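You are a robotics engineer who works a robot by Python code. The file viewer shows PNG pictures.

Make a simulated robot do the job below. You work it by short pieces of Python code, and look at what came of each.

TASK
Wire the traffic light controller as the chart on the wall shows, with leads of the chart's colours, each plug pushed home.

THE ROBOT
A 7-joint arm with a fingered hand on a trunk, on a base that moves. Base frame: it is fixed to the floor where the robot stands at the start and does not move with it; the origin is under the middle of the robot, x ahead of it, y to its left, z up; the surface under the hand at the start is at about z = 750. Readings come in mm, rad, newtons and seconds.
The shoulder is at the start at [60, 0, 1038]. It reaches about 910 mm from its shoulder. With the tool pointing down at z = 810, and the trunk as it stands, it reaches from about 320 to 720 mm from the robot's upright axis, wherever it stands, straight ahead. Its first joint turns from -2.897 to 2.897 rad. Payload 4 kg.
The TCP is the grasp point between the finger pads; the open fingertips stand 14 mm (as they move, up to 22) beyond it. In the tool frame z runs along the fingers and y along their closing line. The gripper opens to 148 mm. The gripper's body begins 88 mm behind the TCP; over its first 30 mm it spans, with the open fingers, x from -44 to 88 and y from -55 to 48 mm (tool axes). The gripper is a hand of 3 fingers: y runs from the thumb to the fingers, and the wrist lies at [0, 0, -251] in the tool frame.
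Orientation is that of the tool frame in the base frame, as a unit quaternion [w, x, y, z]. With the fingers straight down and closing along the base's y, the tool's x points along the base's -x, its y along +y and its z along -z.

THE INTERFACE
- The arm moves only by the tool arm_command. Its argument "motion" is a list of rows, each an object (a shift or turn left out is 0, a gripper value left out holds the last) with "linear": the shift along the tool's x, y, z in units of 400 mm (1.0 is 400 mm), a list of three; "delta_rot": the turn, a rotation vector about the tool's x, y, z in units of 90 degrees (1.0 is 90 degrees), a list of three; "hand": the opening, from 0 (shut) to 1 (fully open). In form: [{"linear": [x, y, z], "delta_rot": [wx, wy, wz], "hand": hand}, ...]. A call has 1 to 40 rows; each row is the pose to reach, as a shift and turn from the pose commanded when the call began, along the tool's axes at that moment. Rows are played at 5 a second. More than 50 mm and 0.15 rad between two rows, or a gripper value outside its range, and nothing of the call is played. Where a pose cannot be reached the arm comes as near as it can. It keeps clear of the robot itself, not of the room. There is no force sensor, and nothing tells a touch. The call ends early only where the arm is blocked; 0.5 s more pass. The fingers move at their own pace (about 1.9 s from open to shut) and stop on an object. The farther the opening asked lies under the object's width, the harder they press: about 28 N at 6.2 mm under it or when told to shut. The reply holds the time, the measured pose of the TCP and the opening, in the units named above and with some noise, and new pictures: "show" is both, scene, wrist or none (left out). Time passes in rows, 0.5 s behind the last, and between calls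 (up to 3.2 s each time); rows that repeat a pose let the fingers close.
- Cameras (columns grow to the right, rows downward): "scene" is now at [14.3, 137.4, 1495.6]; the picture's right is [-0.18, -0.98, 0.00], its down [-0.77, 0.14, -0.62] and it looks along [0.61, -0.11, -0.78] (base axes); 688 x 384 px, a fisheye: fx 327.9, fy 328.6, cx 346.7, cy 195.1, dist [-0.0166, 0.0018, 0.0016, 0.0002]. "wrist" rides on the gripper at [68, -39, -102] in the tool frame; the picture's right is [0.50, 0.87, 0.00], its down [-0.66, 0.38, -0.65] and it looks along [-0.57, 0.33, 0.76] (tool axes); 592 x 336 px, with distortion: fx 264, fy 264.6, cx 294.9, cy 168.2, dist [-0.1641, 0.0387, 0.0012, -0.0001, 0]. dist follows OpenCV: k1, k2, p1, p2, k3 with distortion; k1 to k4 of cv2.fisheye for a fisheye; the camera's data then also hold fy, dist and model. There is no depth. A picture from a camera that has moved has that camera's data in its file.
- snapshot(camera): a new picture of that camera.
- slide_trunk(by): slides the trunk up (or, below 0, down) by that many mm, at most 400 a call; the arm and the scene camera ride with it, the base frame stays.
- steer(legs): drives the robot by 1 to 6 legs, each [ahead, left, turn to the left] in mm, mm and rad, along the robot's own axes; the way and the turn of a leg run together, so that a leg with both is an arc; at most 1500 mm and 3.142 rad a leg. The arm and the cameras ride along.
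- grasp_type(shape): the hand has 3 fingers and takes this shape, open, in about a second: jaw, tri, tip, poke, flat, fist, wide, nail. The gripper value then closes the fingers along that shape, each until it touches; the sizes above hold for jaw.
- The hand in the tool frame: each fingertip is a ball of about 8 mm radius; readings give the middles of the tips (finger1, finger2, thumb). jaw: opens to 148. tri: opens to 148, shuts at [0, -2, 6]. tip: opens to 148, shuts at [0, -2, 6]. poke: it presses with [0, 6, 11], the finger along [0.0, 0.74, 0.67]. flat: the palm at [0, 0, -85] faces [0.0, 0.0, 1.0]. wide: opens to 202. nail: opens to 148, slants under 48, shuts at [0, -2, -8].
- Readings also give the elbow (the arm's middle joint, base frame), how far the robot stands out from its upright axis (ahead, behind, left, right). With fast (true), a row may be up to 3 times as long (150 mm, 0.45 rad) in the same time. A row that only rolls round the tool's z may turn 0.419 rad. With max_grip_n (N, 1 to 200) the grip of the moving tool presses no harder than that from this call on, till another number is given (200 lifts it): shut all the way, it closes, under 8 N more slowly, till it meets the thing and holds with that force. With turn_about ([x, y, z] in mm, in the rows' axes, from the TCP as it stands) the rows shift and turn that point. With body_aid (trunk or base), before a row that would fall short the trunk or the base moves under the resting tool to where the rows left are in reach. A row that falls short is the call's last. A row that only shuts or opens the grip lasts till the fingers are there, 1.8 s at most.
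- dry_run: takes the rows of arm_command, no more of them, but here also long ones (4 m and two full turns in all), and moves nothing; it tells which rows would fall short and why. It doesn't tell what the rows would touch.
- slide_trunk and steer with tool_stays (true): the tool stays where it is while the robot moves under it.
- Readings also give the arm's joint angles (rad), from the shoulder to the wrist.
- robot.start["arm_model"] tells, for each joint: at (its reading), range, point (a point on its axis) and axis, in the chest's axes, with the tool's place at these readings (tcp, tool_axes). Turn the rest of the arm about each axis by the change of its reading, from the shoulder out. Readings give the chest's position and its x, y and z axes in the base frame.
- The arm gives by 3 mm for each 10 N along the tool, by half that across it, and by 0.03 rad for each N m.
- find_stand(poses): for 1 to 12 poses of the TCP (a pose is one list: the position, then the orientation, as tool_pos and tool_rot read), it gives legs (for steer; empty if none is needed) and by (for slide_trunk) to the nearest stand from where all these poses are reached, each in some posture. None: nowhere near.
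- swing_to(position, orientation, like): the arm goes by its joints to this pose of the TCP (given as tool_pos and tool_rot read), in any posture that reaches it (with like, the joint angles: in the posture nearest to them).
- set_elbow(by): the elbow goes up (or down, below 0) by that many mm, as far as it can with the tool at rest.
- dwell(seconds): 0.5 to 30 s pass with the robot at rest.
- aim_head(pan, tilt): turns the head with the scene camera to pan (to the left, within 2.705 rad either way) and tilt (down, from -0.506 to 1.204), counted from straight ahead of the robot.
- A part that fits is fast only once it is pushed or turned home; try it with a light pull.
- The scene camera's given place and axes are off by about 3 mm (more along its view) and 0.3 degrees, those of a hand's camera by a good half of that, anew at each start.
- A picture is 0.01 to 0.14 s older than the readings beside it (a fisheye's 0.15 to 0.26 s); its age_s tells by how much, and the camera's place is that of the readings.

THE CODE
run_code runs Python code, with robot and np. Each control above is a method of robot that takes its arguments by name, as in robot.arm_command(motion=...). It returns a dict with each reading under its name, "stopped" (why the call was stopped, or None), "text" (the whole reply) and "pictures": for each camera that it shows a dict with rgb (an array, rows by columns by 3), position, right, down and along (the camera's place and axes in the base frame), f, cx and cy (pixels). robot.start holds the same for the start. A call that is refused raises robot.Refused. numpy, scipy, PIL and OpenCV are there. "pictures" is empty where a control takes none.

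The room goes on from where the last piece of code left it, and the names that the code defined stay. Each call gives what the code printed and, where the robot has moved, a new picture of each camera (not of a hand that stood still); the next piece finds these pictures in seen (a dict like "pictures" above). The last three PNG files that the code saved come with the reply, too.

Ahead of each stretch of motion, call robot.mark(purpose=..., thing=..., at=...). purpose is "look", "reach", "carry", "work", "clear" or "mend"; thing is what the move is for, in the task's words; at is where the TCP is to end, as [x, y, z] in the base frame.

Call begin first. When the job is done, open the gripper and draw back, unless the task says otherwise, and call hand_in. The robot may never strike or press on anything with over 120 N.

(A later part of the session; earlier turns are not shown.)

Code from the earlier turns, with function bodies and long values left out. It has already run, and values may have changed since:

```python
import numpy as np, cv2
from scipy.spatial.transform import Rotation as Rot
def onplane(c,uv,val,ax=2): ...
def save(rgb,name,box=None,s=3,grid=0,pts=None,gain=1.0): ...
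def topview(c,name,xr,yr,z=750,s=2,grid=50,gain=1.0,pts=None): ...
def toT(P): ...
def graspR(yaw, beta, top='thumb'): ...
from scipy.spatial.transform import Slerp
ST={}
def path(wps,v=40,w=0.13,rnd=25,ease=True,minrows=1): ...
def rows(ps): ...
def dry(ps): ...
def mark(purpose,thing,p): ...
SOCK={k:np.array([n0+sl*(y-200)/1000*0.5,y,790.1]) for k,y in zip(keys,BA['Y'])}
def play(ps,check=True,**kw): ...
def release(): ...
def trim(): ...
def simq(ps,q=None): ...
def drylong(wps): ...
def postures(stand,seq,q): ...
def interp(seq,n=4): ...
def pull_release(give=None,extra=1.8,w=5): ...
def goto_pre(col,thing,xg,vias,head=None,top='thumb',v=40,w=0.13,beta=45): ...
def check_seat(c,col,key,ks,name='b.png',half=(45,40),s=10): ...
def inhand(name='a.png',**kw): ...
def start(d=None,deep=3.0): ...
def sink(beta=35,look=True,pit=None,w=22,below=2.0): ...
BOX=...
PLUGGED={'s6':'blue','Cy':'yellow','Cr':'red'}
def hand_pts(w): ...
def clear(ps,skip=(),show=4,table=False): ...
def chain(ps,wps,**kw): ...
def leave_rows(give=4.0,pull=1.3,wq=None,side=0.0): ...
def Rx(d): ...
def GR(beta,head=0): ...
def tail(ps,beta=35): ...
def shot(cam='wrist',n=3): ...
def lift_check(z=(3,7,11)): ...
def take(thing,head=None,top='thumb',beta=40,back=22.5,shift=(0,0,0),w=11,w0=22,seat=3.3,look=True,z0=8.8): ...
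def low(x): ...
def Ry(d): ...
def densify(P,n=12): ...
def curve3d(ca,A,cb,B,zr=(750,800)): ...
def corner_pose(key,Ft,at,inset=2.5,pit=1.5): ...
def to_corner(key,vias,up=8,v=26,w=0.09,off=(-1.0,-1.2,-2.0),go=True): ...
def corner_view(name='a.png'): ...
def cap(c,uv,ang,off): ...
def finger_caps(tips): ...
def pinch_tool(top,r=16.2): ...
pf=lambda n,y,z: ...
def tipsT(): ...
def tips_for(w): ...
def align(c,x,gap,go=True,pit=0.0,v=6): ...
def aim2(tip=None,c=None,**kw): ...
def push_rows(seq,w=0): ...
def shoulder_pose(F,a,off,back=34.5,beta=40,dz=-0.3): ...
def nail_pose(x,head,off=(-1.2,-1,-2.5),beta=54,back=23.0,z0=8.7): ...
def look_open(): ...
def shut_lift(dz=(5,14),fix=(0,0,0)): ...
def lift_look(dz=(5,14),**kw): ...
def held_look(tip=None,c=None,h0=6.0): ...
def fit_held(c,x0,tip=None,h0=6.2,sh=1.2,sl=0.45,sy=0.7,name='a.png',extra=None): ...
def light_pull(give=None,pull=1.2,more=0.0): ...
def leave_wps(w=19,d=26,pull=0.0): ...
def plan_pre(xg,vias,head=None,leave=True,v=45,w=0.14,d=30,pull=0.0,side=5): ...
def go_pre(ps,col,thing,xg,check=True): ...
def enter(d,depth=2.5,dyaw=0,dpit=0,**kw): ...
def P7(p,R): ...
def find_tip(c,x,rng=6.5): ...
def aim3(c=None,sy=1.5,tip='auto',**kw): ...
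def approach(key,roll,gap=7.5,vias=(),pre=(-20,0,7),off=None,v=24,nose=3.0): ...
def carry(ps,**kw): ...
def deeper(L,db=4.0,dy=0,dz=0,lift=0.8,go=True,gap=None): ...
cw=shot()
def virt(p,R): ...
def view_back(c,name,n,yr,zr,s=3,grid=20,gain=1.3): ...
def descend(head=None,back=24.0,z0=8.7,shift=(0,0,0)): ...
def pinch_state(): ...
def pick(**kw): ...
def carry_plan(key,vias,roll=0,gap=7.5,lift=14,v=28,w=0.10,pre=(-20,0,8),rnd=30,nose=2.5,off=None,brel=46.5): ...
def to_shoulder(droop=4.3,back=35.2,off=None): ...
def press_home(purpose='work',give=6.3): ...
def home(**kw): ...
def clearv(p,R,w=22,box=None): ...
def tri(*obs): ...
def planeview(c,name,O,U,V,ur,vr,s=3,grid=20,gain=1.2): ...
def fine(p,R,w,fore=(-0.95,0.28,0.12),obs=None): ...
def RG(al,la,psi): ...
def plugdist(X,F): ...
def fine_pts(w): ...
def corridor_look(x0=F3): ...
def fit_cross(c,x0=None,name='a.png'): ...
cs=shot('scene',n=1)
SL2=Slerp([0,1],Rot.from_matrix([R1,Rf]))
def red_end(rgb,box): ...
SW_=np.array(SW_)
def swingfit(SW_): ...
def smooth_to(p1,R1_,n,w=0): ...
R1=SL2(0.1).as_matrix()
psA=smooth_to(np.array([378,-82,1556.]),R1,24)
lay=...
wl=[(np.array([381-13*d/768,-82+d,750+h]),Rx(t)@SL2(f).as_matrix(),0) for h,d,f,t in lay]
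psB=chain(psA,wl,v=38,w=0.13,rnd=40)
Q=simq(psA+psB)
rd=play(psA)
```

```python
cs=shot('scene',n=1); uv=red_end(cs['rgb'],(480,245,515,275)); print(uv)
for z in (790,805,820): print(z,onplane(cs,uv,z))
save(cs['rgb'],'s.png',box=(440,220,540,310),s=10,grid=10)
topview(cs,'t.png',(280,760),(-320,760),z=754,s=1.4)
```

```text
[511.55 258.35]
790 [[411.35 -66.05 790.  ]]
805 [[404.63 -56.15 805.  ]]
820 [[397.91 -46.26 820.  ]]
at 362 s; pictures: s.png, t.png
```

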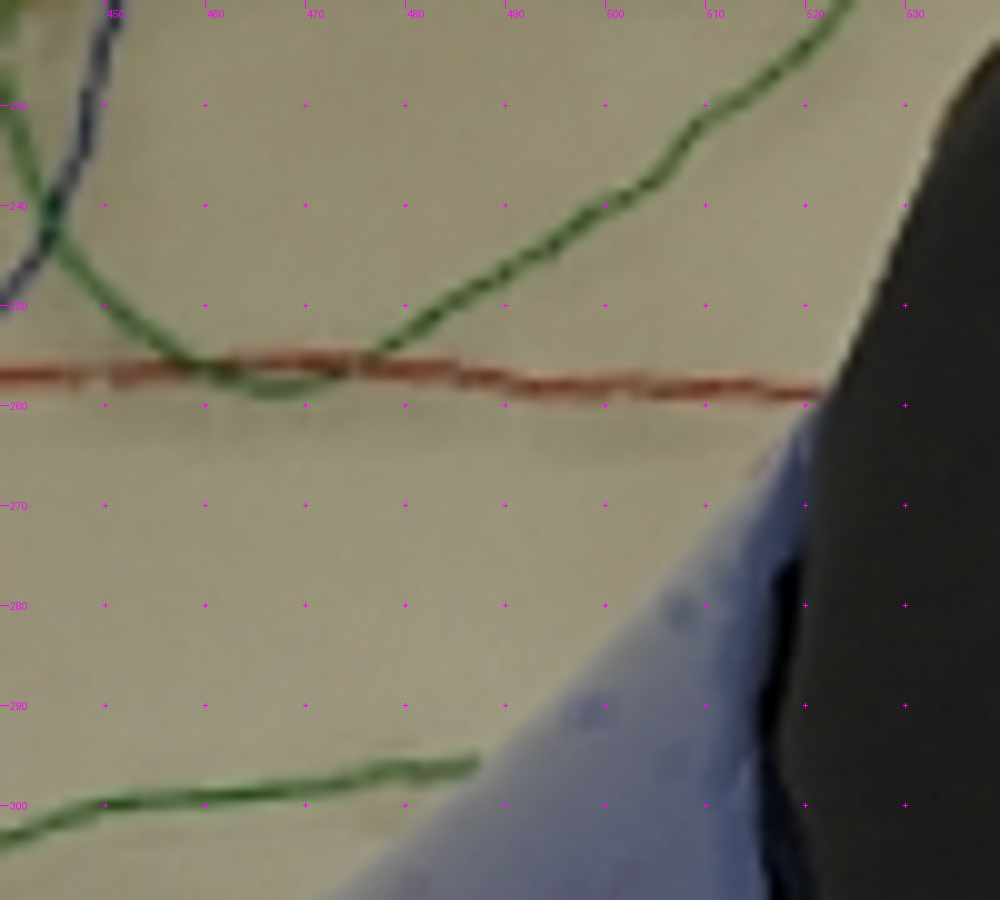

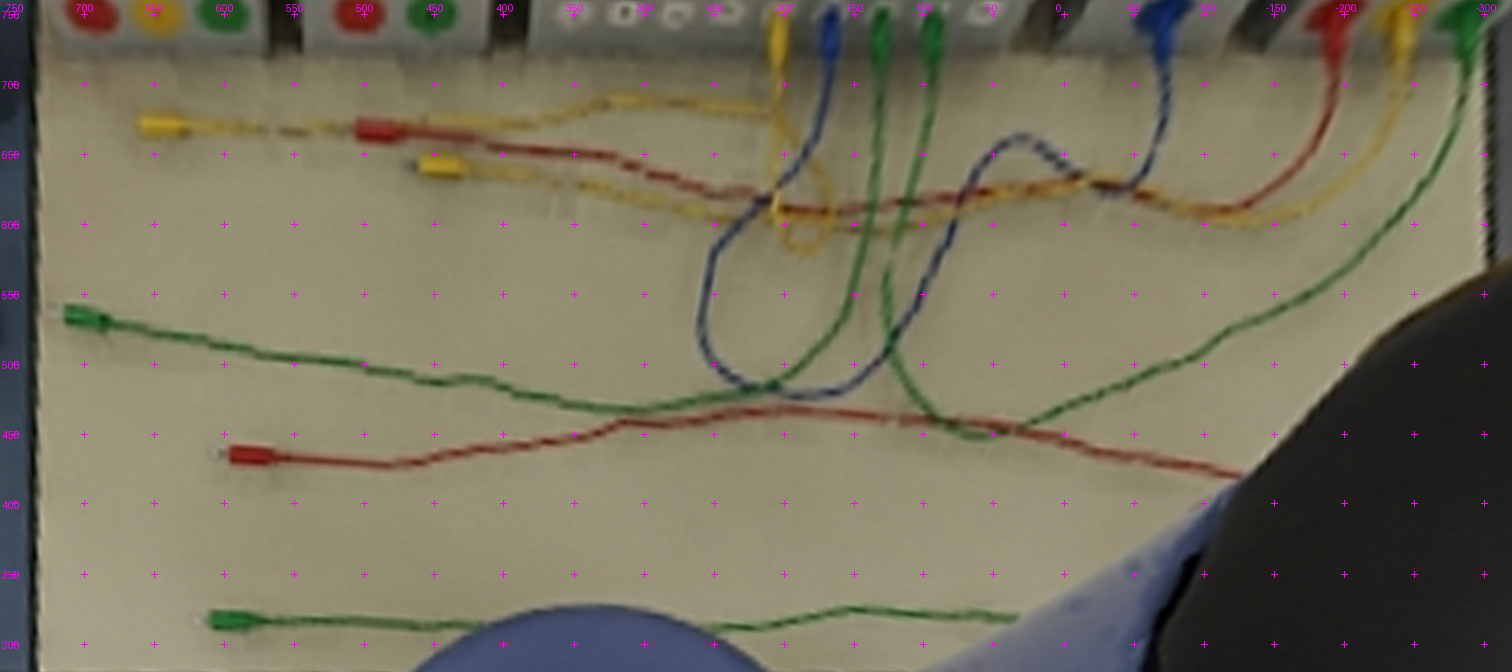

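```python
wl[0]=(np.array([379,-74,1520.]),wl[0][1],0)
psB=path(wl[:-1],v=34,w=0.12,rnd=40); dry(psB)
mark('carry','third red lead along the free strip of the table',psB[-1][0]); rd=play(psB); print('elbow',toT(rd['elbow']))
cs=shot('scene',n=1); topview(cs,'t.png',(280,760),(-320,760),z=754,s=1.4)
c=shot()
```

```text
38 rows; every row is in reach
fingertips at the last pose, as now bent (base frame): [[569.0, 503.0, 787.0], [577.0, 521.0, 788.0], [593.0, 505.0, 788.0]]
t=371.7 rows=38 p=[369.22 676.81 778.5 ] err=[ 1.08 -1.19 -1.5 ] rot=[ 0.11 -0.35 -0.03] w=13.4 tips=[[10.3, 4.6, -9.0], [-10.0, 5.2, -8.7], [0.1, -15.8, -9.1]] q=[-1.066, 0.935, -0.243, 1.894, -2.459, -0.353, 0.298]
elbow [ 237.68  586.13 1317.5 ]
cam pose - cmd [-0.46  0.5  -1.63] [ 0.18 -0.37  0.17]
at 372 s; pictures: scene, wrist, t.png
```

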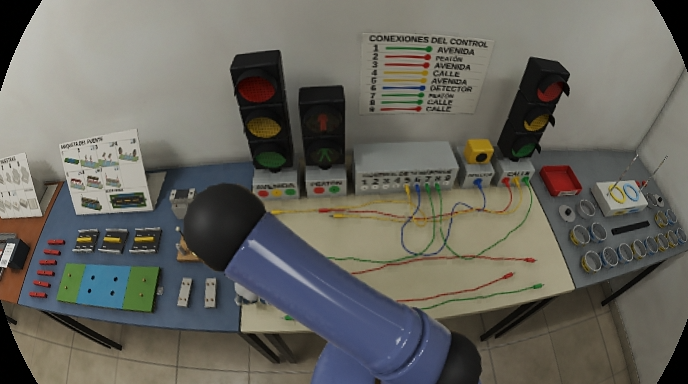

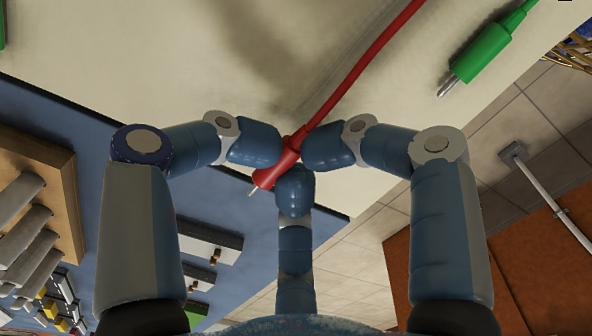

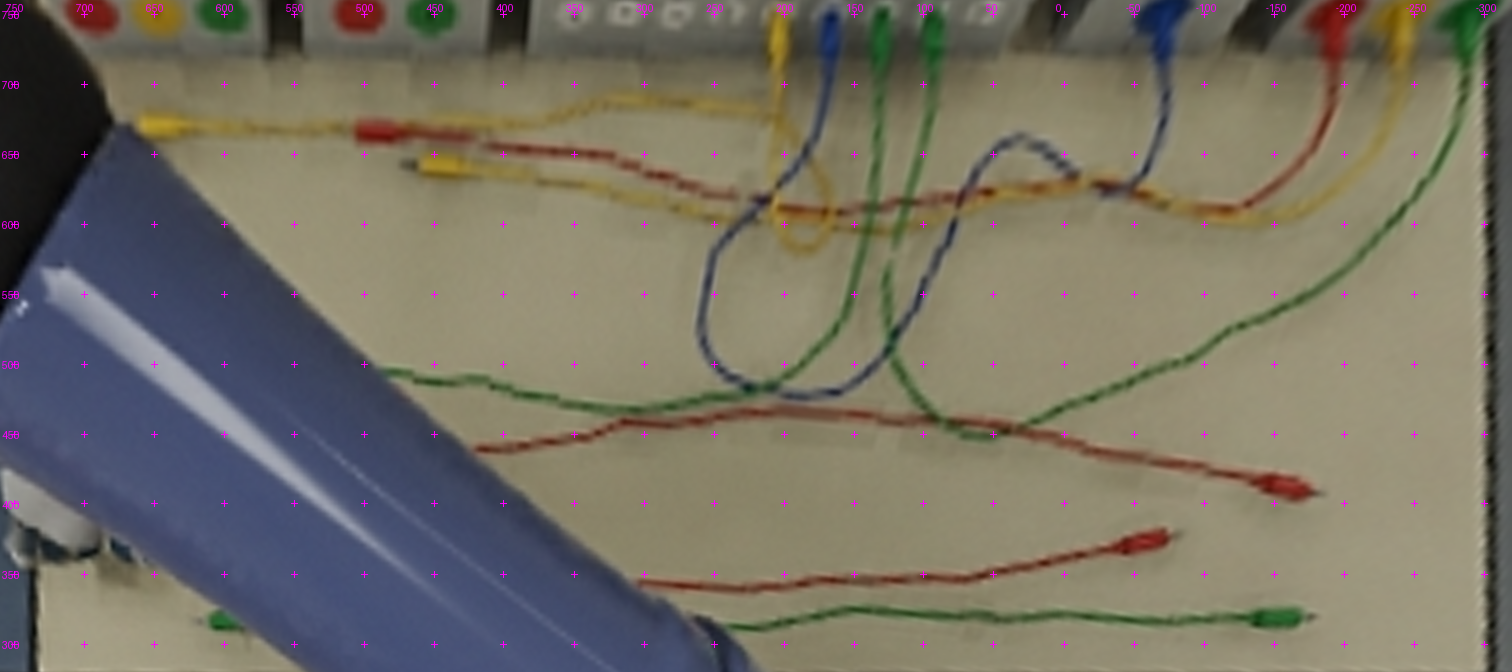

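```python
import inspect, time
names=['path','chain','play','dry','clear','mark','graspR','plan_pre','go_pre','pick','carry_plan','carry','enter','deeper','home','leave_wps','approach']
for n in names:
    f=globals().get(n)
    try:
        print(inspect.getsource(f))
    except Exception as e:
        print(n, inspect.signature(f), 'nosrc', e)
print(ST)
print(PLUGGED)
```

```text
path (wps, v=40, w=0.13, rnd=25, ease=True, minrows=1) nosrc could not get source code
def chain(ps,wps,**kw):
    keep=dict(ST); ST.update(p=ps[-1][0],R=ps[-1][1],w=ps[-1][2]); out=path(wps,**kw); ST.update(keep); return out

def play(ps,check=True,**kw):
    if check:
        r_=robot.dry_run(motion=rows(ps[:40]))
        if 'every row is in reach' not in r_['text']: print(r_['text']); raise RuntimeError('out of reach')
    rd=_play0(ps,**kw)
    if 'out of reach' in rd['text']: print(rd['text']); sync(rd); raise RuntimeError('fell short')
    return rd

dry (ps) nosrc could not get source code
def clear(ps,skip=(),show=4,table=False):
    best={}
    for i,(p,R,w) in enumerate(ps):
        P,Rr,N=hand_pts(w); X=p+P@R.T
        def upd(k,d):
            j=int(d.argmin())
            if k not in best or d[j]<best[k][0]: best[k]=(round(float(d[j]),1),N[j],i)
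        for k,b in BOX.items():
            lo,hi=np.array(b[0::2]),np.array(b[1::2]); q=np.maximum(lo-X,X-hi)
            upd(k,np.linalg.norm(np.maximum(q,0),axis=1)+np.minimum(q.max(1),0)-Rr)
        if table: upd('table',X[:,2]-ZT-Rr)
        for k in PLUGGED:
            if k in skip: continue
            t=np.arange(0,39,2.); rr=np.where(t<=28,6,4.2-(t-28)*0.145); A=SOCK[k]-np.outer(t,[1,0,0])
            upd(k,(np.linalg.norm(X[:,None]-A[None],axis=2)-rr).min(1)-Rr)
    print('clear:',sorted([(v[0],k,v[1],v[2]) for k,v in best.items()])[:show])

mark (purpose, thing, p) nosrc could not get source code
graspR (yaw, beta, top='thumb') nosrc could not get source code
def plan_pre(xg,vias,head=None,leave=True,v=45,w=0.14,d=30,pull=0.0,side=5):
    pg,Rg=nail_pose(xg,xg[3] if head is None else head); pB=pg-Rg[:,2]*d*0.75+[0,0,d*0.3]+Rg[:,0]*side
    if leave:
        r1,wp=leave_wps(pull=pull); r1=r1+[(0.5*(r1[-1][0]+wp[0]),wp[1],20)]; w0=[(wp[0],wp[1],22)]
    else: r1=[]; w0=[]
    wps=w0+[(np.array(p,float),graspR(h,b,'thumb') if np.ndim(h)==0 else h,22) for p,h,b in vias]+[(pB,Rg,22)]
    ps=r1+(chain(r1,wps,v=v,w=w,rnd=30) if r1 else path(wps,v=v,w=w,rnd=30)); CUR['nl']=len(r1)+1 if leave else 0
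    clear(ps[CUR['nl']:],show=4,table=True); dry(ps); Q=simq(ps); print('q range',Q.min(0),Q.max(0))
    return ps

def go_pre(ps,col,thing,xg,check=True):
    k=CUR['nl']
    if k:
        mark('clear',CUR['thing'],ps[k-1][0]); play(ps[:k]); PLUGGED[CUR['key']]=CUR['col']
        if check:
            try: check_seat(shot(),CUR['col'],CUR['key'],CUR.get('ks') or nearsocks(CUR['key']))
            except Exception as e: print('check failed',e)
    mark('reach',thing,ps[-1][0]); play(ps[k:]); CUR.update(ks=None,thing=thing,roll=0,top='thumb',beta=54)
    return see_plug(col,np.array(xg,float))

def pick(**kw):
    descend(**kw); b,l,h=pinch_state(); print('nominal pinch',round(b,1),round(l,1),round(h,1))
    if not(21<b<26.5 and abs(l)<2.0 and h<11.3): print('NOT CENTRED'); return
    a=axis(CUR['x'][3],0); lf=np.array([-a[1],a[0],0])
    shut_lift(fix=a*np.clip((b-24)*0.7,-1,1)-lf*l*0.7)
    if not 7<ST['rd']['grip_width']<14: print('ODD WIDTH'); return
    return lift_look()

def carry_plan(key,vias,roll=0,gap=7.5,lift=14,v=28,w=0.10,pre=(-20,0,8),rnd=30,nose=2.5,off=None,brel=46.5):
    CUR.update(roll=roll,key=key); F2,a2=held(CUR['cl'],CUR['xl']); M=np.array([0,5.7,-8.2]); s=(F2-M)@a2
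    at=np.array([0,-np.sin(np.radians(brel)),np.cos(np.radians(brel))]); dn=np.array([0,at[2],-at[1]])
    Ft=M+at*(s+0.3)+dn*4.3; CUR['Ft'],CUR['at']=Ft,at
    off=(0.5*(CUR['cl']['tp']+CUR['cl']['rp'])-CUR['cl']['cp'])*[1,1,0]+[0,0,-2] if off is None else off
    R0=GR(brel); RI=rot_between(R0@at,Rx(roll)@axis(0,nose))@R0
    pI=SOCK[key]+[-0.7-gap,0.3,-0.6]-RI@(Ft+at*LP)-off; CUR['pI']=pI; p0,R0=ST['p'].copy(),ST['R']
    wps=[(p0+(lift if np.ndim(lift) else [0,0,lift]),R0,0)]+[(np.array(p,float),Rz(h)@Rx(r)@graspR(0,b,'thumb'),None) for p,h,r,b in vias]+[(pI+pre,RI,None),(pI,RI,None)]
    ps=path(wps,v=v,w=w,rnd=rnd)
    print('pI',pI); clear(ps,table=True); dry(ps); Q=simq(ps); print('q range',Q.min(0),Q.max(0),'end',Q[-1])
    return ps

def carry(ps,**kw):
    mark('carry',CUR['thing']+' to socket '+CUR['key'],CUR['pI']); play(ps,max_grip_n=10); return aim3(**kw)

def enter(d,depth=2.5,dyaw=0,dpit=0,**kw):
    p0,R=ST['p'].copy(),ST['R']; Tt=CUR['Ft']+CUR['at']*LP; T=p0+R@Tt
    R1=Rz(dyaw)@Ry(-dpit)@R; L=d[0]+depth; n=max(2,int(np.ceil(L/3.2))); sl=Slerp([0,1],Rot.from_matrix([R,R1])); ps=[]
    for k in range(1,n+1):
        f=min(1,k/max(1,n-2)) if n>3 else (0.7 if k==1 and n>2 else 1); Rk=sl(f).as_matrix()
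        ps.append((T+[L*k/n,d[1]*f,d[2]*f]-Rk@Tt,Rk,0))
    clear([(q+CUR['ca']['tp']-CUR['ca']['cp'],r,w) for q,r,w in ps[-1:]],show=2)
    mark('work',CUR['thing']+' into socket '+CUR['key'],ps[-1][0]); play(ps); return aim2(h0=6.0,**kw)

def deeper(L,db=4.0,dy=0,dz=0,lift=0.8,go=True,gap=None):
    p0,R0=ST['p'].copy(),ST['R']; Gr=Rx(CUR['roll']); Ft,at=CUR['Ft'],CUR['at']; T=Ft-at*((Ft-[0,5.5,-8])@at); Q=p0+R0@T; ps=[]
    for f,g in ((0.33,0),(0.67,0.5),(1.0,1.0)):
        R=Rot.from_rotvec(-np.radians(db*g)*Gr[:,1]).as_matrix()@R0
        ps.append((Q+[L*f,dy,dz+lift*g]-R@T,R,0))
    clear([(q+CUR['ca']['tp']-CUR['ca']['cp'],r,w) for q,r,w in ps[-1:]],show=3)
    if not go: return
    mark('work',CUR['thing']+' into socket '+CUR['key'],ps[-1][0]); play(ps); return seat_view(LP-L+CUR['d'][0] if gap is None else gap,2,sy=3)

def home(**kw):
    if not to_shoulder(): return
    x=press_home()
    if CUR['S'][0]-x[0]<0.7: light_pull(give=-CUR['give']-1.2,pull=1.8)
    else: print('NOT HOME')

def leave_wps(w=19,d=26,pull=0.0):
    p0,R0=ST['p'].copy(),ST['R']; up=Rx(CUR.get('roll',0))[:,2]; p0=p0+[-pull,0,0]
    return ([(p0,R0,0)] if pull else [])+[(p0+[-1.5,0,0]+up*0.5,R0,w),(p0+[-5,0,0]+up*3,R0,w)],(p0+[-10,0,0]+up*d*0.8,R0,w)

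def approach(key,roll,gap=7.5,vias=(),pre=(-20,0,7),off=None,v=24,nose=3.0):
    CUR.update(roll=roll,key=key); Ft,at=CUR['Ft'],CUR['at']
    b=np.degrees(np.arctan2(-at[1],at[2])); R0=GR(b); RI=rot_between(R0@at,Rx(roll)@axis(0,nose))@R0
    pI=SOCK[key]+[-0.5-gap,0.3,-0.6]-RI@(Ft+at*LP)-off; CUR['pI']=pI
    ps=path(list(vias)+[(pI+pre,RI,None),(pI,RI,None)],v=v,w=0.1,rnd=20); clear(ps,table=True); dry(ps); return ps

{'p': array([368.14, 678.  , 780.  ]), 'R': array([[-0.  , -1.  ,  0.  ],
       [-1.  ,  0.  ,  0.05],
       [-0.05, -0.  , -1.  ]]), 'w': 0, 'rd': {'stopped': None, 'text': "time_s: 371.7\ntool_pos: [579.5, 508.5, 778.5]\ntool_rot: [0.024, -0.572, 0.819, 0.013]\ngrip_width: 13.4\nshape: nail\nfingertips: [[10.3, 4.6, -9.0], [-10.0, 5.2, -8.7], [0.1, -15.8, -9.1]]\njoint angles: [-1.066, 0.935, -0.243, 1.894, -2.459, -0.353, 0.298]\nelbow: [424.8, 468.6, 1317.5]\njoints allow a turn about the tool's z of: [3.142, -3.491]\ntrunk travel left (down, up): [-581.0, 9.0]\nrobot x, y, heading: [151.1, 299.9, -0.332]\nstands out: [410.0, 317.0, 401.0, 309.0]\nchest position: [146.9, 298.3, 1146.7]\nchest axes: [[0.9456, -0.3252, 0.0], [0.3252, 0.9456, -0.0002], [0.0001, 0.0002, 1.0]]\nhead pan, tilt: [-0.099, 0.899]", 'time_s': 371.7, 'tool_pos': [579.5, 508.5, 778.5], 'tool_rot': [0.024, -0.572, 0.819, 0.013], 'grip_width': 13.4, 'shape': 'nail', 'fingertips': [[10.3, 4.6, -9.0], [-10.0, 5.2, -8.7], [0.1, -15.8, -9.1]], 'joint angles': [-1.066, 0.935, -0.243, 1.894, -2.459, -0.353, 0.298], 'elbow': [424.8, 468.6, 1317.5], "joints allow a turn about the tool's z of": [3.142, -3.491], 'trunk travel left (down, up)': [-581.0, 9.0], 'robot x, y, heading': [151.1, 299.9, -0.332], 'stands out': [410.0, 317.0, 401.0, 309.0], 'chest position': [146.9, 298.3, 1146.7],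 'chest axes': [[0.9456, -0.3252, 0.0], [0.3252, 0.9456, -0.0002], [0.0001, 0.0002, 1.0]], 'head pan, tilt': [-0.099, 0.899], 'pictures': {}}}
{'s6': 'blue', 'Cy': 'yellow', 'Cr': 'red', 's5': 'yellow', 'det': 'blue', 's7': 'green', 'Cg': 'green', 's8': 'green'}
at 372 s; pictures: none, as the robot has not moved
```

```python
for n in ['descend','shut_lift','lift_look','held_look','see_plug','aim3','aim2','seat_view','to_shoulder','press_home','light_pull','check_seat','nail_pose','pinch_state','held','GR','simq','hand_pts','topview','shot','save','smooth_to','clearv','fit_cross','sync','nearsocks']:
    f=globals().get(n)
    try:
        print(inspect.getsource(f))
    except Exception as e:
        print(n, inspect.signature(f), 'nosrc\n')
print(BOX); print(SOCK); print(wl[-1])
cs=shot('scene'); topview(cs,'t.png',(280,760),(-320,760),z=754,s=1.4)
cw=shot(); save(cw,'w.png') if True else None
```

```text
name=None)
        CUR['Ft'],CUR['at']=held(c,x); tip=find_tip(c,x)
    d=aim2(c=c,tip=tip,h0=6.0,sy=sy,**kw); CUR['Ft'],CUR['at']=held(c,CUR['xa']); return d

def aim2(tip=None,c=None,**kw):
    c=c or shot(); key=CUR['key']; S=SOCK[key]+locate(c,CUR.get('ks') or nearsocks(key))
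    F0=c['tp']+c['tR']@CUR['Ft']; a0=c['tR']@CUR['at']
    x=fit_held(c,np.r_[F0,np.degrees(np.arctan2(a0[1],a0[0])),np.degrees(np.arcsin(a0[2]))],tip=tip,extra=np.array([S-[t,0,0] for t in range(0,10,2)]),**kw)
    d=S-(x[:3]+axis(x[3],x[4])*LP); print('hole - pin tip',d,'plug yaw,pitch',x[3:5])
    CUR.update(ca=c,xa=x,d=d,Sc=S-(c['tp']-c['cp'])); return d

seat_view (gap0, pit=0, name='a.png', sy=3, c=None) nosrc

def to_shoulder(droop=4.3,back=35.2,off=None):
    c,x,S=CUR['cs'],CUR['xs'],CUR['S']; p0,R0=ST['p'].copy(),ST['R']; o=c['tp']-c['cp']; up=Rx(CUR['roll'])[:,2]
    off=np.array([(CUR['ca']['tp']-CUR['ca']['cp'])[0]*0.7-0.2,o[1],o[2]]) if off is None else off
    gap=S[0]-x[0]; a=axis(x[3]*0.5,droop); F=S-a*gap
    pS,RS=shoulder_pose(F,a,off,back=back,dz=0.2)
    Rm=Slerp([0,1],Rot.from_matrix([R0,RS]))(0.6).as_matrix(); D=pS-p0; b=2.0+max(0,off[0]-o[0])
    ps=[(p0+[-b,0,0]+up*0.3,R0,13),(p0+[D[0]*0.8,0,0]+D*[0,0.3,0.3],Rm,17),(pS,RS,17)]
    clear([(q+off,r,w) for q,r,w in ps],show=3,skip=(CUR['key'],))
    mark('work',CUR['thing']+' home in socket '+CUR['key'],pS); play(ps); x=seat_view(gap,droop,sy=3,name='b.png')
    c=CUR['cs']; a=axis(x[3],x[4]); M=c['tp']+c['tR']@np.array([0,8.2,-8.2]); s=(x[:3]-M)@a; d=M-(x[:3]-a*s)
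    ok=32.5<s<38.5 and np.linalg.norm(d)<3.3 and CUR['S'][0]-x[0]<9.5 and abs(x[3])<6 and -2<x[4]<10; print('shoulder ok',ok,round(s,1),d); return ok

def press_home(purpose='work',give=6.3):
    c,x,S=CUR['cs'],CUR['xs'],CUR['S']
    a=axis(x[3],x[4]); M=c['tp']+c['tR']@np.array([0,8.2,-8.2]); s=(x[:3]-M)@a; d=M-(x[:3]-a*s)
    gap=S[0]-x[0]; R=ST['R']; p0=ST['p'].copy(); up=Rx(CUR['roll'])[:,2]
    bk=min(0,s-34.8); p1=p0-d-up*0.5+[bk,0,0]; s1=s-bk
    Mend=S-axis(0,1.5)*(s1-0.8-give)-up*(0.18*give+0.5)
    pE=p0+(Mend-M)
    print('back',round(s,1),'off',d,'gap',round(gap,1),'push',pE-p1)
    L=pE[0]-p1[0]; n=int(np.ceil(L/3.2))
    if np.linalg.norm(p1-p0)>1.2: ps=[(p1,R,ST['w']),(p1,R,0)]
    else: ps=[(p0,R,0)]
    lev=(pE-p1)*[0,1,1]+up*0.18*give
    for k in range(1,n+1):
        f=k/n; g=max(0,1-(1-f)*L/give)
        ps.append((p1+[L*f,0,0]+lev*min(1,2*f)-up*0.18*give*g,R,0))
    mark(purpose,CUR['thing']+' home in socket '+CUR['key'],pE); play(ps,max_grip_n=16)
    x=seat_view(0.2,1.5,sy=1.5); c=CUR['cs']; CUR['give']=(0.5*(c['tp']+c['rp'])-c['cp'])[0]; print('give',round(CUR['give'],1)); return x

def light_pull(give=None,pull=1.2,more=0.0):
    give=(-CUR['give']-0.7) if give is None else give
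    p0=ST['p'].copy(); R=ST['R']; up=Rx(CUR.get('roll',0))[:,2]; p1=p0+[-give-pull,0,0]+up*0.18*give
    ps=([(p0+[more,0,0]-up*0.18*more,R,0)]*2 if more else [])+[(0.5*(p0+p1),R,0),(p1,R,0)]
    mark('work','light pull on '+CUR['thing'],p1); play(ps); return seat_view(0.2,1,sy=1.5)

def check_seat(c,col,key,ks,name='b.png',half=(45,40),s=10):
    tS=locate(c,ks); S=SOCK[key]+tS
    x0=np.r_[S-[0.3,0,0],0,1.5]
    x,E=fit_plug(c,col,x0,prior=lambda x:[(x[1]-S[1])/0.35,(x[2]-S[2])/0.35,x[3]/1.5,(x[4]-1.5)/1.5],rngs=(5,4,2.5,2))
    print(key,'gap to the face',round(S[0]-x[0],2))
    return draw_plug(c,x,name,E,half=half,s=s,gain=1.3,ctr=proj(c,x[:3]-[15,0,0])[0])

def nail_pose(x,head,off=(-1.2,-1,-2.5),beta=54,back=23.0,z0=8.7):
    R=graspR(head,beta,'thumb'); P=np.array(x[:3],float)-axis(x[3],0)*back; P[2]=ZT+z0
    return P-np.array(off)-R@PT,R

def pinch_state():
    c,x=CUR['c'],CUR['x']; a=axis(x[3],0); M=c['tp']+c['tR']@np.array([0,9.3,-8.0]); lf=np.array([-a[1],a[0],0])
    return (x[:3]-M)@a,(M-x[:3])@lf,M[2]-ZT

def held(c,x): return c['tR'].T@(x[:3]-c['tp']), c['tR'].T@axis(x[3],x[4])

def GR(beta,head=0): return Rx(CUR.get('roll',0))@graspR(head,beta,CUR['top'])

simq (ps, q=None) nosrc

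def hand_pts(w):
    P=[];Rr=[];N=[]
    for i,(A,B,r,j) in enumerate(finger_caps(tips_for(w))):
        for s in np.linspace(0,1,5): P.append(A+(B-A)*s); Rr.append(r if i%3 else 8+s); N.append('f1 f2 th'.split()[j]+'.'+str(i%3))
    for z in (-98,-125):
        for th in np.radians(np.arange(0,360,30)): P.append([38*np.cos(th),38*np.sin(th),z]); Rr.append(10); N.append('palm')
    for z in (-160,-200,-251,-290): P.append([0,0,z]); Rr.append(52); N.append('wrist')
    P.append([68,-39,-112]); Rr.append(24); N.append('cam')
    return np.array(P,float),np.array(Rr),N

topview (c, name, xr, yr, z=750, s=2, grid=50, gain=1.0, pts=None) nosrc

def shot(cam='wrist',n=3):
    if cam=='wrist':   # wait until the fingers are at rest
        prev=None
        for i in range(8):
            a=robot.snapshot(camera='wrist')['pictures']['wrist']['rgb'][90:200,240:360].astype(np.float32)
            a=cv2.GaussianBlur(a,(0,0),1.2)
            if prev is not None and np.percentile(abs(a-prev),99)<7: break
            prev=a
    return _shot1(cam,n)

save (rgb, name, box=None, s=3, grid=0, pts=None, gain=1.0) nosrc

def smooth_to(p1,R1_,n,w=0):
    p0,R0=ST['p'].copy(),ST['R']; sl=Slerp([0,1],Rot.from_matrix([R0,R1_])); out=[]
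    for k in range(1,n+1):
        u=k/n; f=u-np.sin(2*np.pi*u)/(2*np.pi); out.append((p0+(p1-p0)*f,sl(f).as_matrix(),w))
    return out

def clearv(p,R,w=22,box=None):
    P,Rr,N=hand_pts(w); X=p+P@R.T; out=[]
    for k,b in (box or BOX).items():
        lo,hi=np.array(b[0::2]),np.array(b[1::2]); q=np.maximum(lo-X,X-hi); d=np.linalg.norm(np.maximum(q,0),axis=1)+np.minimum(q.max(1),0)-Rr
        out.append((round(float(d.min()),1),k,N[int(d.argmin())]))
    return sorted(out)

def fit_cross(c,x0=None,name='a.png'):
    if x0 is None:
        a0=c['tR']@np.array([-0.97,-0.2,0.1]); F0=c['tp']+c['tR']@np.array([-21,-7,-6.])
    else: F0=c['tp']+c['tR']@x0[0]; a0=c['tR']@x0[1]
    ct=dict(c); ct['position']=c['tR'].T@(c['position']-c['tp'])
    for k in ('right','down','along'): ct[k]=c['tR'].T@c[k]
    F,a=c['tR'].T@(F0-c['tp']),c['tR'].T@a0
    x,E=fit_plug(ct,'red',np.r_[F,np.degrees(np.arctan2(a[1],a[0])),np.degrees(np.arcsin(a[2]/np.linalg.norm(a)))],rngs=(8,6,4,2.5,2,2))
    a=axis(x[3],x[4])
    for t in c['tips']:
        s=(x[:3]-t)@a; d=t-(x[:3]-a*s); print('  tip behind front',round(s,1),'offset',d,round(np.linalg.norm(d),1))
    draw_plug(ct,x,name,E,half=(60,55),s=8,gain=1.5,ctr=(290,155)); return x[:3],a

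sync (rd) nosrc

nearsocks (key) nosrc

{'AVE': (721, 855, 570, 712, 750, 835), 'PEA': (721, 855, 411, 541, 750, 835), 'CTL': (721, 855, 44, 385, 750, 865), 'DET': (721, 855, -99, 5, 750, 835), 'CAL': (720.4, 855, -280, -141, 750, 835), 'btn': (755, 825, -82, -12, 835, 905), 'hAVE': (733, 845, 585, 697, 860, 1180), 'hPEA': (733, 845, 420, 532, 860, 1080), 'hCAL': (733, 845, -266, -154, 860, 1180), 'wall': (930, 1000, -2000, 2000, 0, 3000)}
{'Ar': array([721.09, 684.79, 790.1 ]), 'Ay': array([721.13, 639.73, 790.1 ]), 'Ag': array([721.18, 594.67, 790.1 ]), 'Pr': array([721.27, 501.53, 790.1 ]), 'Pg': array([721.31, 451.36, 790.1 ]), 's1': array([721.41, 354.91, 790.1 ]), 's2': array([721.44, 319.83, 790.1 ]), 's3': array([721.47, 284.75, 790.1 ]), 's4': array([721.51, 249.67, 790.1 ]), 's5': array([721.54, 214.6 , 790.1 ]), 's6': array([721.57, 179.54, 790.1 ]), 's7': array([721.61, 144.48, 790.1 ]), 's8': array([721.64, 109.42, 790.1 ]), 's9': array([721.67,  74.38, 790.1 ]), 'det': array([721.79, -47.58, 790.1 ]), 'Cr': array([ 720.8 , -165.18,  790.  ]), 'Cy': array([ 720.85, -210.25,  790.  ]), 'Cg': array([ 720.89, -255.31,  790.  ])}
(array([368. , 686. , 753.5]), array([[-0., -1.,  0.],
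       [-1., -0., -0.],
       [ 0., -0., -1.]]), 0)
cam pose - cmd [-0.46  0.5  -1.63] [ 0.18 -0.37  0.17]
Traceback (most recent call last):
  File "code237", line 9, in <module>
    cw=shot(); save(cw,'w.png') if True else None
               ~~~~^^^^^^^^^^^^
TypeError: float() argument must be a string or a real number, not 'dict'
at 372 s; pictures: t.png
```

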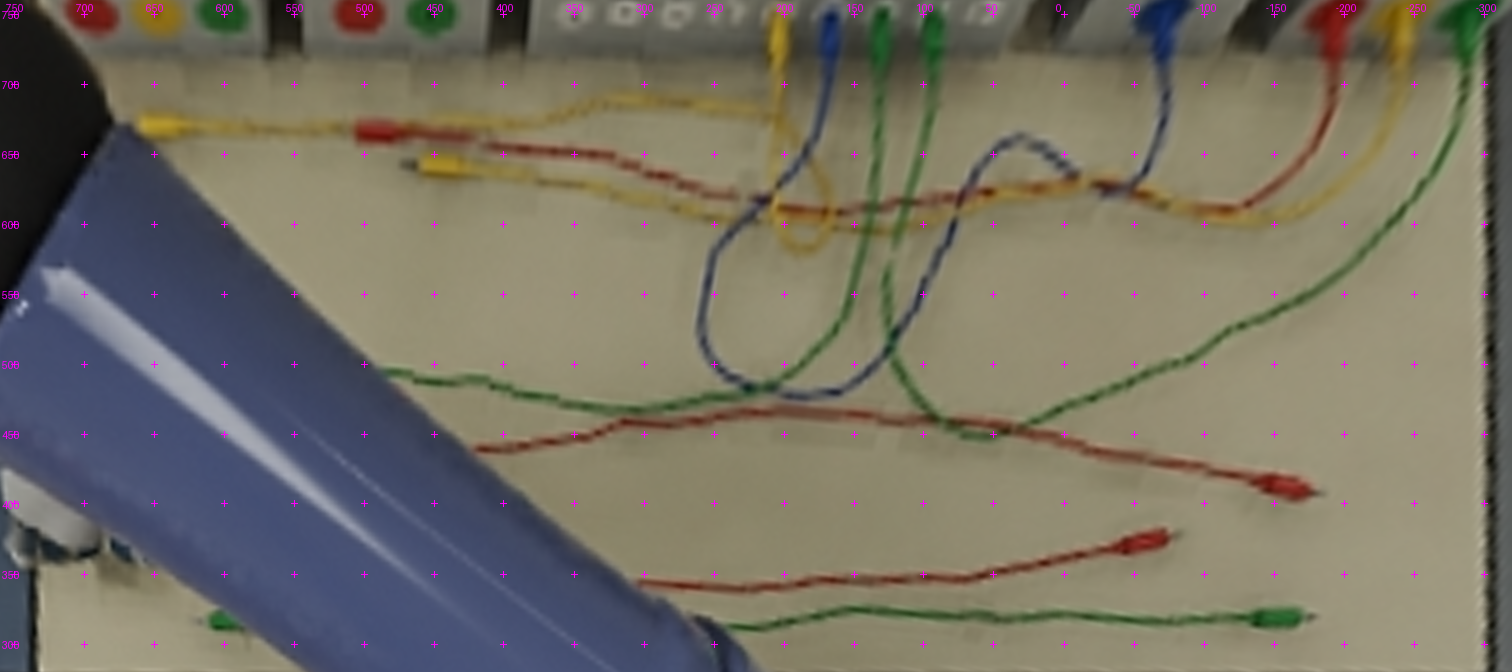

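```python
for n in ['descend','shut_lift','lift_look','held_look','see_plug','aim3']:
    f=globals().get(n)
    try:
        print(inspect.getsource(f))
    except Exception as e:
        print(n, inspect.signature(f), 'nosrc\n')
cw=shot(); save(cw['rgb'],'w.png',s=2)
print(cw.keys())
```

```text
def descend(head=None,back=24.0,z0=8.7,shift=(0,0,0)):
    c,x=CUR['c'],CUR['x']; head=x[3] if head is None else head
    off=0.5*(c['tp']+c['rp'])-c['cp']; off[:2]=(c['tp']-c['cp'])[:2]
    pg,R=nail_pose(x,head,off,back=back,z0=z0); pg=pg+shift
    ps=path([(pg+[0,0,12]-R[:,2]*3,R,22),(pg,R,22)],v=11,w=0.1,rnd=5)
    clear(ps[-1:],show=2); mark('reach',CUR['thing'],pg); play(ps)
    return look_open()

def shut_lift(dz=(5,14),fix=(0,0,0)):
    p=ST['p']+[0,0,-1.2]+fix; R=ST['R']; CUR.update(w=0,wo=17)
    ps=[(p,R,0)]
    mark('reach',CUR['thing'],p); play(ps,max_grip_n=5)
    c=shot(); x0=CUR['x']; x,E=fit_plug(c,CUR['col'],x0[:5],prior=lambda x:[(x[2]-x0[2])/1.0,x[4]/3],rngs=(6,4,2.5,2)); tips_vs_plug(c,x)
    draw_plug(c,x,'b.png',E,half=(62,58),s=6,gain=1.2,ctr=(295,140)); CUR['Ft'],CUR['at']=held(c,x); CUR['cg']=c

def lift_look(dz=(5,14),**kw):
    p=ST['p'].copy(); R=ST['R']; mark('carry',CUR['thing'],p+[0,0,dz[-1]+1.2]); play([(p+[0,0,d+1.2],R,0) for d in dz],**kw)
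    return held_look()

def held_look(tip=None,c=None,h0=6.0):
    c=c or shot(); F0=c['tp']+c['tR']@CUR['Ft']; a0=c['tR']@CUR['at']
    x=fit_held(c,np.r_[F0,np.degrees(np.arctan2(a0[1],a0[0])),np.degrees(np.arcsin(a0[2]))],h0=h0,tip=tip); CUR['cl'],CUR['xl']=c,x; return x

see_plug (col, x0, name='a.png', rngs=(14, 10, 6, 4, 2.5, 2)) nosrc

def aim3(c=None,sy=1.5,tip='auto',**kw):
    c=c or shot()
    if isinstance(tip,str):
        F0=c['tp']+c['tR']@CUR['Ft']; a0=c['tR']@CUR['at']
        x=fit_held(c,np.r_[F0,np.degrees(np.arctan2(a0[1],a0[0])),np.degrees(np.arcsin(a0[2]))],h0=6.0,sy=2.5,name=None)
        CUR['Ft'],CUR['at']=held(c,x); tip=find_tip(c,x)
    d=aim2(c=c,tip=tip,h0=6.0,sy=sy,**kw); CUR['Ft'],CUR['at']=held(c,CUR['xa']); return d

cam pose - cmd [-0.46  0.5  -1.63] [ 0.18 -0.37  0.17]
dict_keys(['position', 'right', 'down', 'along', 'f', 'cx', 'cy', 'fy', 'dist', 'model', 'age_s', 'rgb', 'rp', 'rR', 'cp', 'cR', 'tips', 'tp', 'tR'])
at 372 s; pictures: w.png
```

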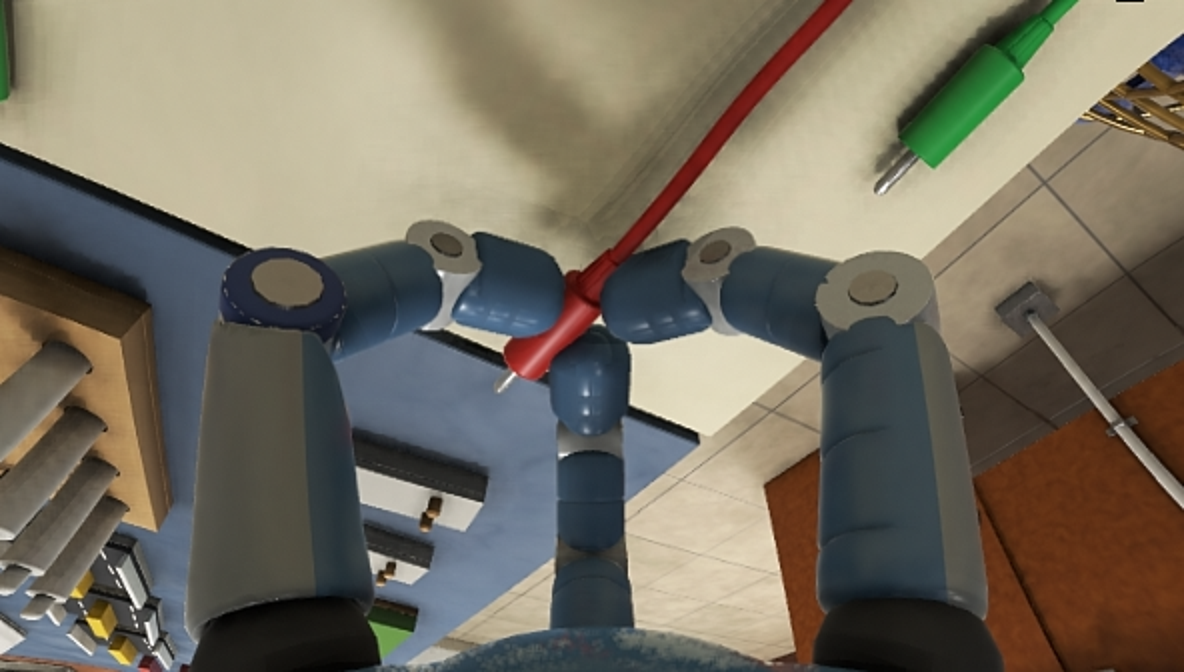

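```python
F,a=fit_cross(cw); print('front',F,'axis',a)
print('world front',cw['tp']+cw['tR']@F, cw['tR']@a, 'tp',cw['tp'])
for w in (0,17,22,38): print(w,tips_for(w).round(1).tolist())
for beta,w in ((54,22),(65,0),(75,0)):
    R=graspR(0,beta,'thumb'); print('beta',beta,'w',w)
    caps=finger_caps(tips_for(w)); low=min((R@t)[2] for t in tips_for(w))
    for A,B,r,j in caps:
        print('  ',j,(R@A-[0,0,low-8]).round(0),(R@B-[0,0,low-8]).round(0),r)
for nm,x in (('Y1L',[672,660,756.1,90,0]),('R1L',[667,505,756.1,88,0]),('Y2L',[640,457,756.1,87,0]),('R1L out',[620,495,756.1,75,0]),('R1L out2',[640,480,756.1,55,0])):
    p,R=nail_pose(np.array(x,float),x[3]); print(nm,clearv(p,R)[:3])
```

```text
plug [ -22.08   -7.53   -3.99 -172.7    -1.92    0.03] sd [1.28 0.43 1.33 0.62 1.42 0.2 ] n [55, 13, 15, 6] rms 0.87
  tip behind front 33.5 offset [-0.8   7.88 -6.13] 10.0
  tip behind front 13.4 offset [-1.24 11.03 -5.16] 12.2
  tip behind front 20.8 offset [  1.59 -10.91  -5.81] 12.5
front [-22.08  -7.53  -3.99] axis [-0.99 -0.13 -0.03]
world front [375.11 700.34 783.63] [0.12 0.99 0.09] tp [367.67 678.5  778.37]
0 [[11.0, 3.6, -8.1], [-12.2, 6.0, -8.0], [-0.3, -7.1, -11.5]]
17 [[14.3, 8.2, -9.0], [-14.3, 8.2, -9.0], [0.0, -16.5, -9.0]]
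22 [[16.5, 9.5, -9.0], [-16.5, 9.5, -9.0], [0.0, -19.0, -9.0]]
38 [[23.4, 13.5, -9.0], [-23.4, 13.5, -9.0], [0.0, -27.0, -9.0]]
beta 54 w 22
   0 [-13. -17.   8.] [-27. -36.   8.] 9.0
   0 [-27. -36.   8.] [-51. -51.  27.] 9.5
   0 [-51. -51.  27.] [-69. -33.  70.] 11.5
   1 [-13.  17.   8.] [-27.  36.   8.] 9.0
   1 [-27.  36.   8.] [-51.  51.  27.] 9.5
   1 [-51.  51.  27.] [-69.  33.  70.] 11.5
   2 [11.  0. 25.] [23.  0. 45.] 9.0
   2 [23.  0. 45.] [20.  0. 79.] 9.5
   2 [20.  0. 79.] [-23.   0. 103.] 11.5
beta 65 w 0
   0 [ -7. -12.   9.] [-17. -32.  14.] 9.0
   0 [-17. -32.  14.] [-34. -50.  37.] 9.5
   0 [-34. -50.  37.] [-50. -36.  82.] 11.5
   1 [-9. 13.  8.] [-22.  32.  12.] 9.0
   1 [-22.  32.  12.] [-41.  49.  34.] 9.5
   1 [-41.  49.  34.] [-54.  34.  80.] 11.5
   2 [ 3.  0. 17.] [19.  1. 31.] 9.0
   2 [19.  1. 31.] [26.  2. 64.] 9.5
   2 [26.  2. 64.] [ -4.   2. 103.] 11.5
beta 75 w 0
   0 [ -6. -12.   9.] [-15. -32.  16.] 9.0
   0 [-15. -32.  16.] [-27. -50.  41.] 9.5
   0 [-27. -50.  41.] [-35. -36.  88.] 11.5
   1 [-8. 13.  8.] [-20.  32.  14.] 9.0
   1 [-20.  32.  14.] [-35.  49.  39.] 9.5
   1 [-35.  49.  39.] [-40.  34.  86.] 11.5
   2 [ 5.  0. 15.] [24.  1. 26.] 9.0
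   2 [24.  1. 26.] [36.  2. 57.] 9.5
   2 [36.  2. 57.] [ 13.   2. 101.] 11.5
Y1L [(-32.2, 'hAVE', 'cam'), (-14.6, 'AVE', 'f1.2'), (7.8, 'hPEA', 'wrist')]
R1L [(-25.6, 'hPEA', 'cam'), (-7.4, 'PEA', 'f1.2'), (11.7, 'CTL', 'wrist')]
Y2L [(4.0, 'hPEA', 'cam'), (6.1, 'CTL', 'cam'), (16.7, 'PEA', 'cam')]
R1L out [(33.6, 'hPEA', 'cam'), (35.4, 'PEA', 'cam'), (44.6, 'CTL', 'cam')]
R1L out2 [(30.3, 'CTL', 'cam'), (38.7, 'PEA', 'cam'), (39.1, 'hPEA', 'cam')]
at 372 s; pictures: a.png
```

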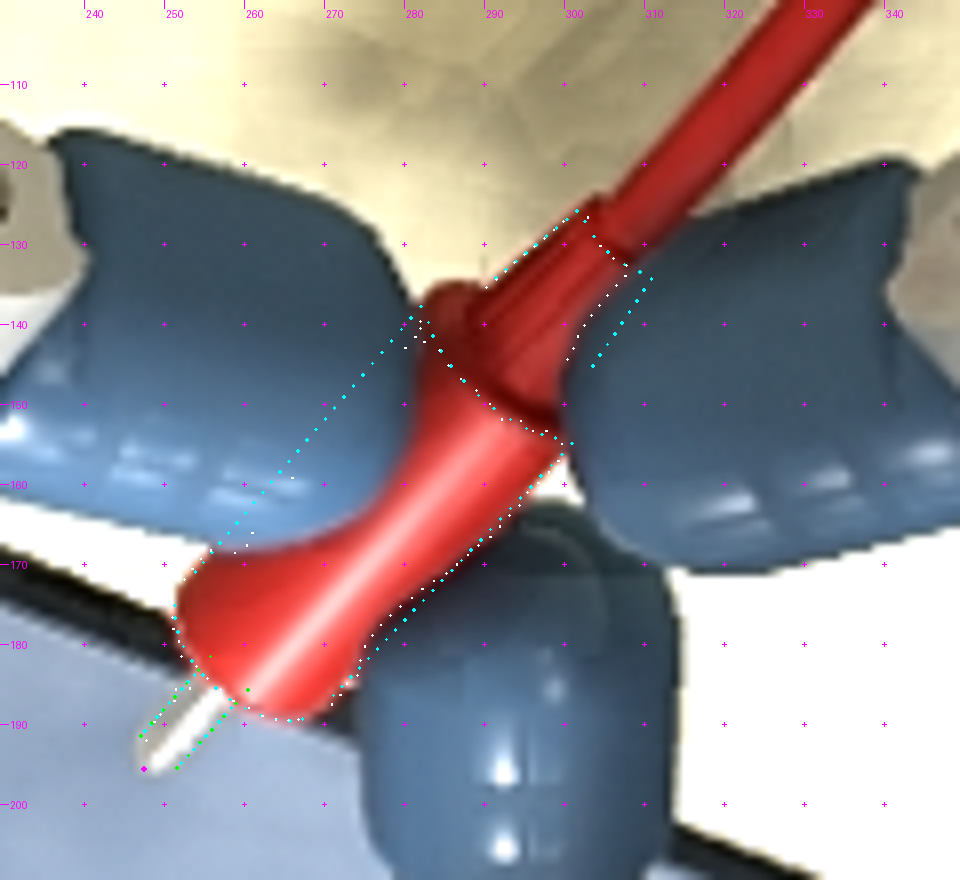

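```python
print([ (j['range']) for j in robot.start['arm_model']['joints']] if 'joints' in robot.start['arm_model'] else robot.start['arm_model'])
Rv=graspR(0,90,'thumb'); Rk=graspR(0,76,'thumb')
pd=np.array([368,685,754.4])
ps1=path([(pd+[0,-1,8],Rv,0),(pd,Rv,0)],v=14,w=0.1,rnd=5)
ps2=[(pd,Rv,30)]
ps3=chain(ps1+ps2,[(pd+[0,0,25],Rv,30),(np.array([520,530,830.]),graspR(0,80,'thumb'),0),(np.array([640,395,790.]),Rk,0)],v=45,w=0.14,rnd=30)
ps=ps1+ps2+ps3; print(len(ps1),len(ps3)); clear(ps,table=True); dry(ps); Q=simq(ps); print(Q[::3])
# later poses
xg=np.array([620,495,756.1,72,0.]); pg,Rg=nail_pose(xg,72)
ps4=chain(ps,[(np.array([590,385,790.]),Rk,22),(pg+[0,0,25],Rg,22)],v=45,w=0.14,rnd=30)
RI=Rx(27)@graspR(0,46,'thumb')
ps5=chain(ps4,[(np.array([590,400,830.]),graspR(40,50,'thumb'),0),(np.array([560,230,850.]),graspR(0,46,'thumb'),0),(np.array([660,74,790.]),RI,0)],v=45,w=0.14,rnd=30)
Q=simq(ps+ps4+ps5); print(Q[len(ps):][::2])
```

```text
{'at': [-0.71332, -0.48049, -1.00583, 2.00399, -0.40649, 1.42314, -1.74428], 'range': [[-2.86234, 2.86234], [-1.46608, 2.05949], [-2.56563, 2.56563], [0.03491, 2.56563], [-2.86234, 2.86234], [-2.00713, 2.00713], [-3.00197, 3.00197]], 'point': [[60.0, 0.0, -161.7], [60.0, 0.0, 0.2], [24.7, -30.5, 89.7], [-24.3, -113.8, 307.7], [78.9, -146.5, 325.6], [293.1, -184.1, 293.2], [293.1, -184.1, 223.2]], 'axis': [[0.0, 0.0, -1.0], [-0.6544, 0.7562, 0.0], [-0.3495, -0.3025, 0.8868], [0.216, 0.895, 0.3904], [0.9742, -0.1707, -0.1476], [0.1725, 0.985, -0.0007], [-0.0006, -0.0006, -1.0]], 'slides': [False, False, False, False, False, False, False], 'tcp': [293.0, -184.2, 42.5], 'tool_axes': [[-1.0, -0.0002, 0.0006], [-0.0002, 1.0, -0.0006], [-0.0006, -0.0006, -1.0]]}
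4 12
clear: [(4.3, 'table', 'f2.0', 3), (34.0, 'CTL', 'th.2', 16), (35.4, 'PEA', 'th.2', 16), (50.9, 'hPEA', 'th.2', 16)]
17 rows; every row is in reach
fingertips at the last pose, as now bent (base frame): [[726.0, 144.0, 797.0], [733.0, 163.0, 797.0], [748.0, 147.0, 802.0]]
[[-1.12  0.96 -0.31  1.88 -2.37 -0.4   0.24  0.  ]
 [-1.27  1.08 -0.47  1.8  -2.18 -0.51  0.16  0.  ]
 [-1.34  1.05 -0.61  1.85 -2.09 -0.59  0.06  0.  ]
 [-1.18  1.   -0.72  1.94 -1.98 -0.56 -0.28  0.  ]
 [-0.94  1.04 -0.76  1.88 -1.86 -0.56 -0.62  0.  ]
 [-0.68  1.18 -0.77  1.68 -1.77 -0.62 -0.82  0.  ]]
[[-0.67  1.18 -0.78  1.7  -1.73 -0.62 -0.87  0.  ]
 [-0.65  1.09 -0.69  1.88 -1.53 -0.54 -1.25  0.  ]
 [-0.6   1.08 -0.65  1.89 -1.35 -0.61 -1.67  0.  ]
 [-0.56  1.11 -0.64  1.87 -1.29 -0.74 -1.98  0.  ]
 [-0.53  1.15 -0.63  1.8  -1.3  -0.88 -2.2   0.  ]
 [-0.48  1.2  -0.62  1.7  -1.35 -1.   -2.38  0.  ]
 [-0.46  1.22 -0.61  1.64 -1.4  -1.05 -2.45  0.  ]
 [-0.45  1.17 -0.6   1.76 -1.3  -1.03 -2.48  0.  ]
 [-0.45  1.08 -0.63  1.98 -1.09 -1.02 -2.52  0.  ]
 [-0.47  1.05 -0.69  2.15 -0.9  -1.05 -2.51  0.  ]
 [-0.47  1.08 -0.77  2.26 -0.73 -1.1  -2.44  0.  ]
 [-0.45  1.12 -0.83  2.31 -0.6  -1.12 -2.32  0.  ]
 [-0.19  1.21 -0.82  2.07 -0.77 -1.19 -2.14  0.  ]
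 [ 0.14  1.33 -0.74  1.65 -1.   -1.24 -1.88  0.  ]
 [ 0.3   1.4  -0.68  1.39 -1.12 -1.23 -1.73  0.  ]]
at 372 s; pictures: scene, wrist
```

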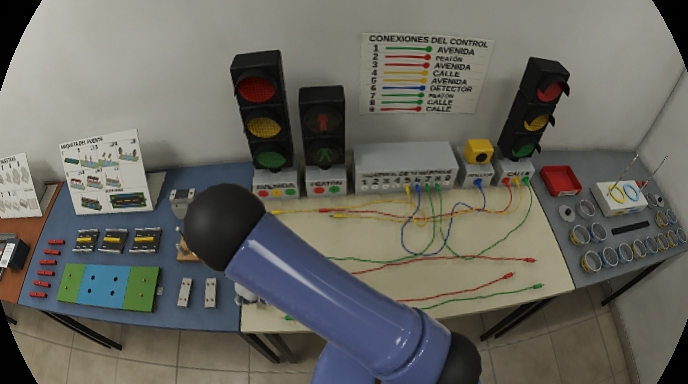

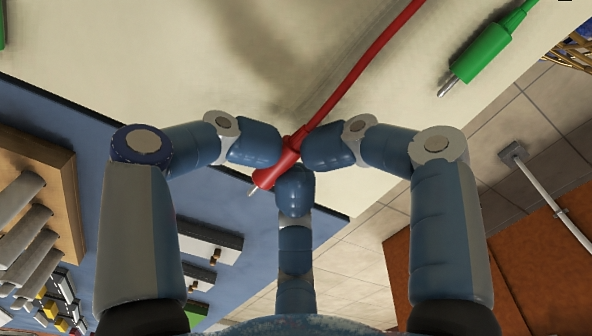

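```python
mark('carry','third red lead',pd); play(ps1)
mark('clear','third red lead',pd+[0,0,25]); play(ps2)
c=shot(); save(c['rgb'],'w.png',s=2); print(c['tp'],ST['rd']['grip_width'])
ps3=path([(pd+[0,0,25],Rv,30),(np.array([520,530,825.]),graspR(0,80,'thumb'),0),(np.array([640,390,782.]),Rk,0)],v=45,w=0.14,rnd=30)
mark('reach','yellow lead',ps3[-1][0]); play(ps3)
c=shot(); cR=c
topview(c,'a.png',(560,730),(280,540),z=752.4,s=5,grid=10)
cs=shot('scene'); topview(cs,'t.png',(280,760),(-320,760),z=754,s=1.4)
```

```text
t=372.8 rows=4 p=[366.69 685.47 752.9 ] err=[-1.31  0.47 -1.5 ] rot=[ 0.09 -0.07  0.17] w=13.4 tips=[[10.3, 4.6, -9.0], [-10.0, 5.2, -8.7], [0.1, -15.8, -9.1]] q=[-1.133, 1.035, -0.295, 1.799, -2.47, -0.41, 0.365]
t=374.2 rows=1 p=[366.59 685.43 753.2 ] err=[-1.41  0.43 -1.2 ] rot=[ 0.09 -0.07  0.17] w=28.7 tips=[[19.6, 10.9, -8.5], [-19.2, 11.0, -7.9], [-0.6, -22.4, -7.5]] q=[-1.131, 1.033, -0.293, 1.801, -2.468, -0.408, 0.365]
cam pose - cmd [ 0.08 -1.29 -1.93] [ 0.18 -0.07  0.13]
[368.08 683.71 752.47] 28.7
t=377.2 rows=12 p=[637.94 390.69 781.6 ] err=[-2.06  0.69 -0.4 ] rot=[-0.24 -0.15  0.23] w=0.0 tips=[[5.9, 4.0, -8.1], [-5.8, 3.9, -6.7], [-0.1, -6.2, -6.4]] q=[-0.307, 1.031, -0.279, 1.655, -2.447, -0.29, -0.443]
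cam pose - cmd [-1.73  1.21 -2.09] [-0.03 -0.04  0.2 ]
at 377 s; pictures: scene, wrist, w.png, a.png, t.png
```

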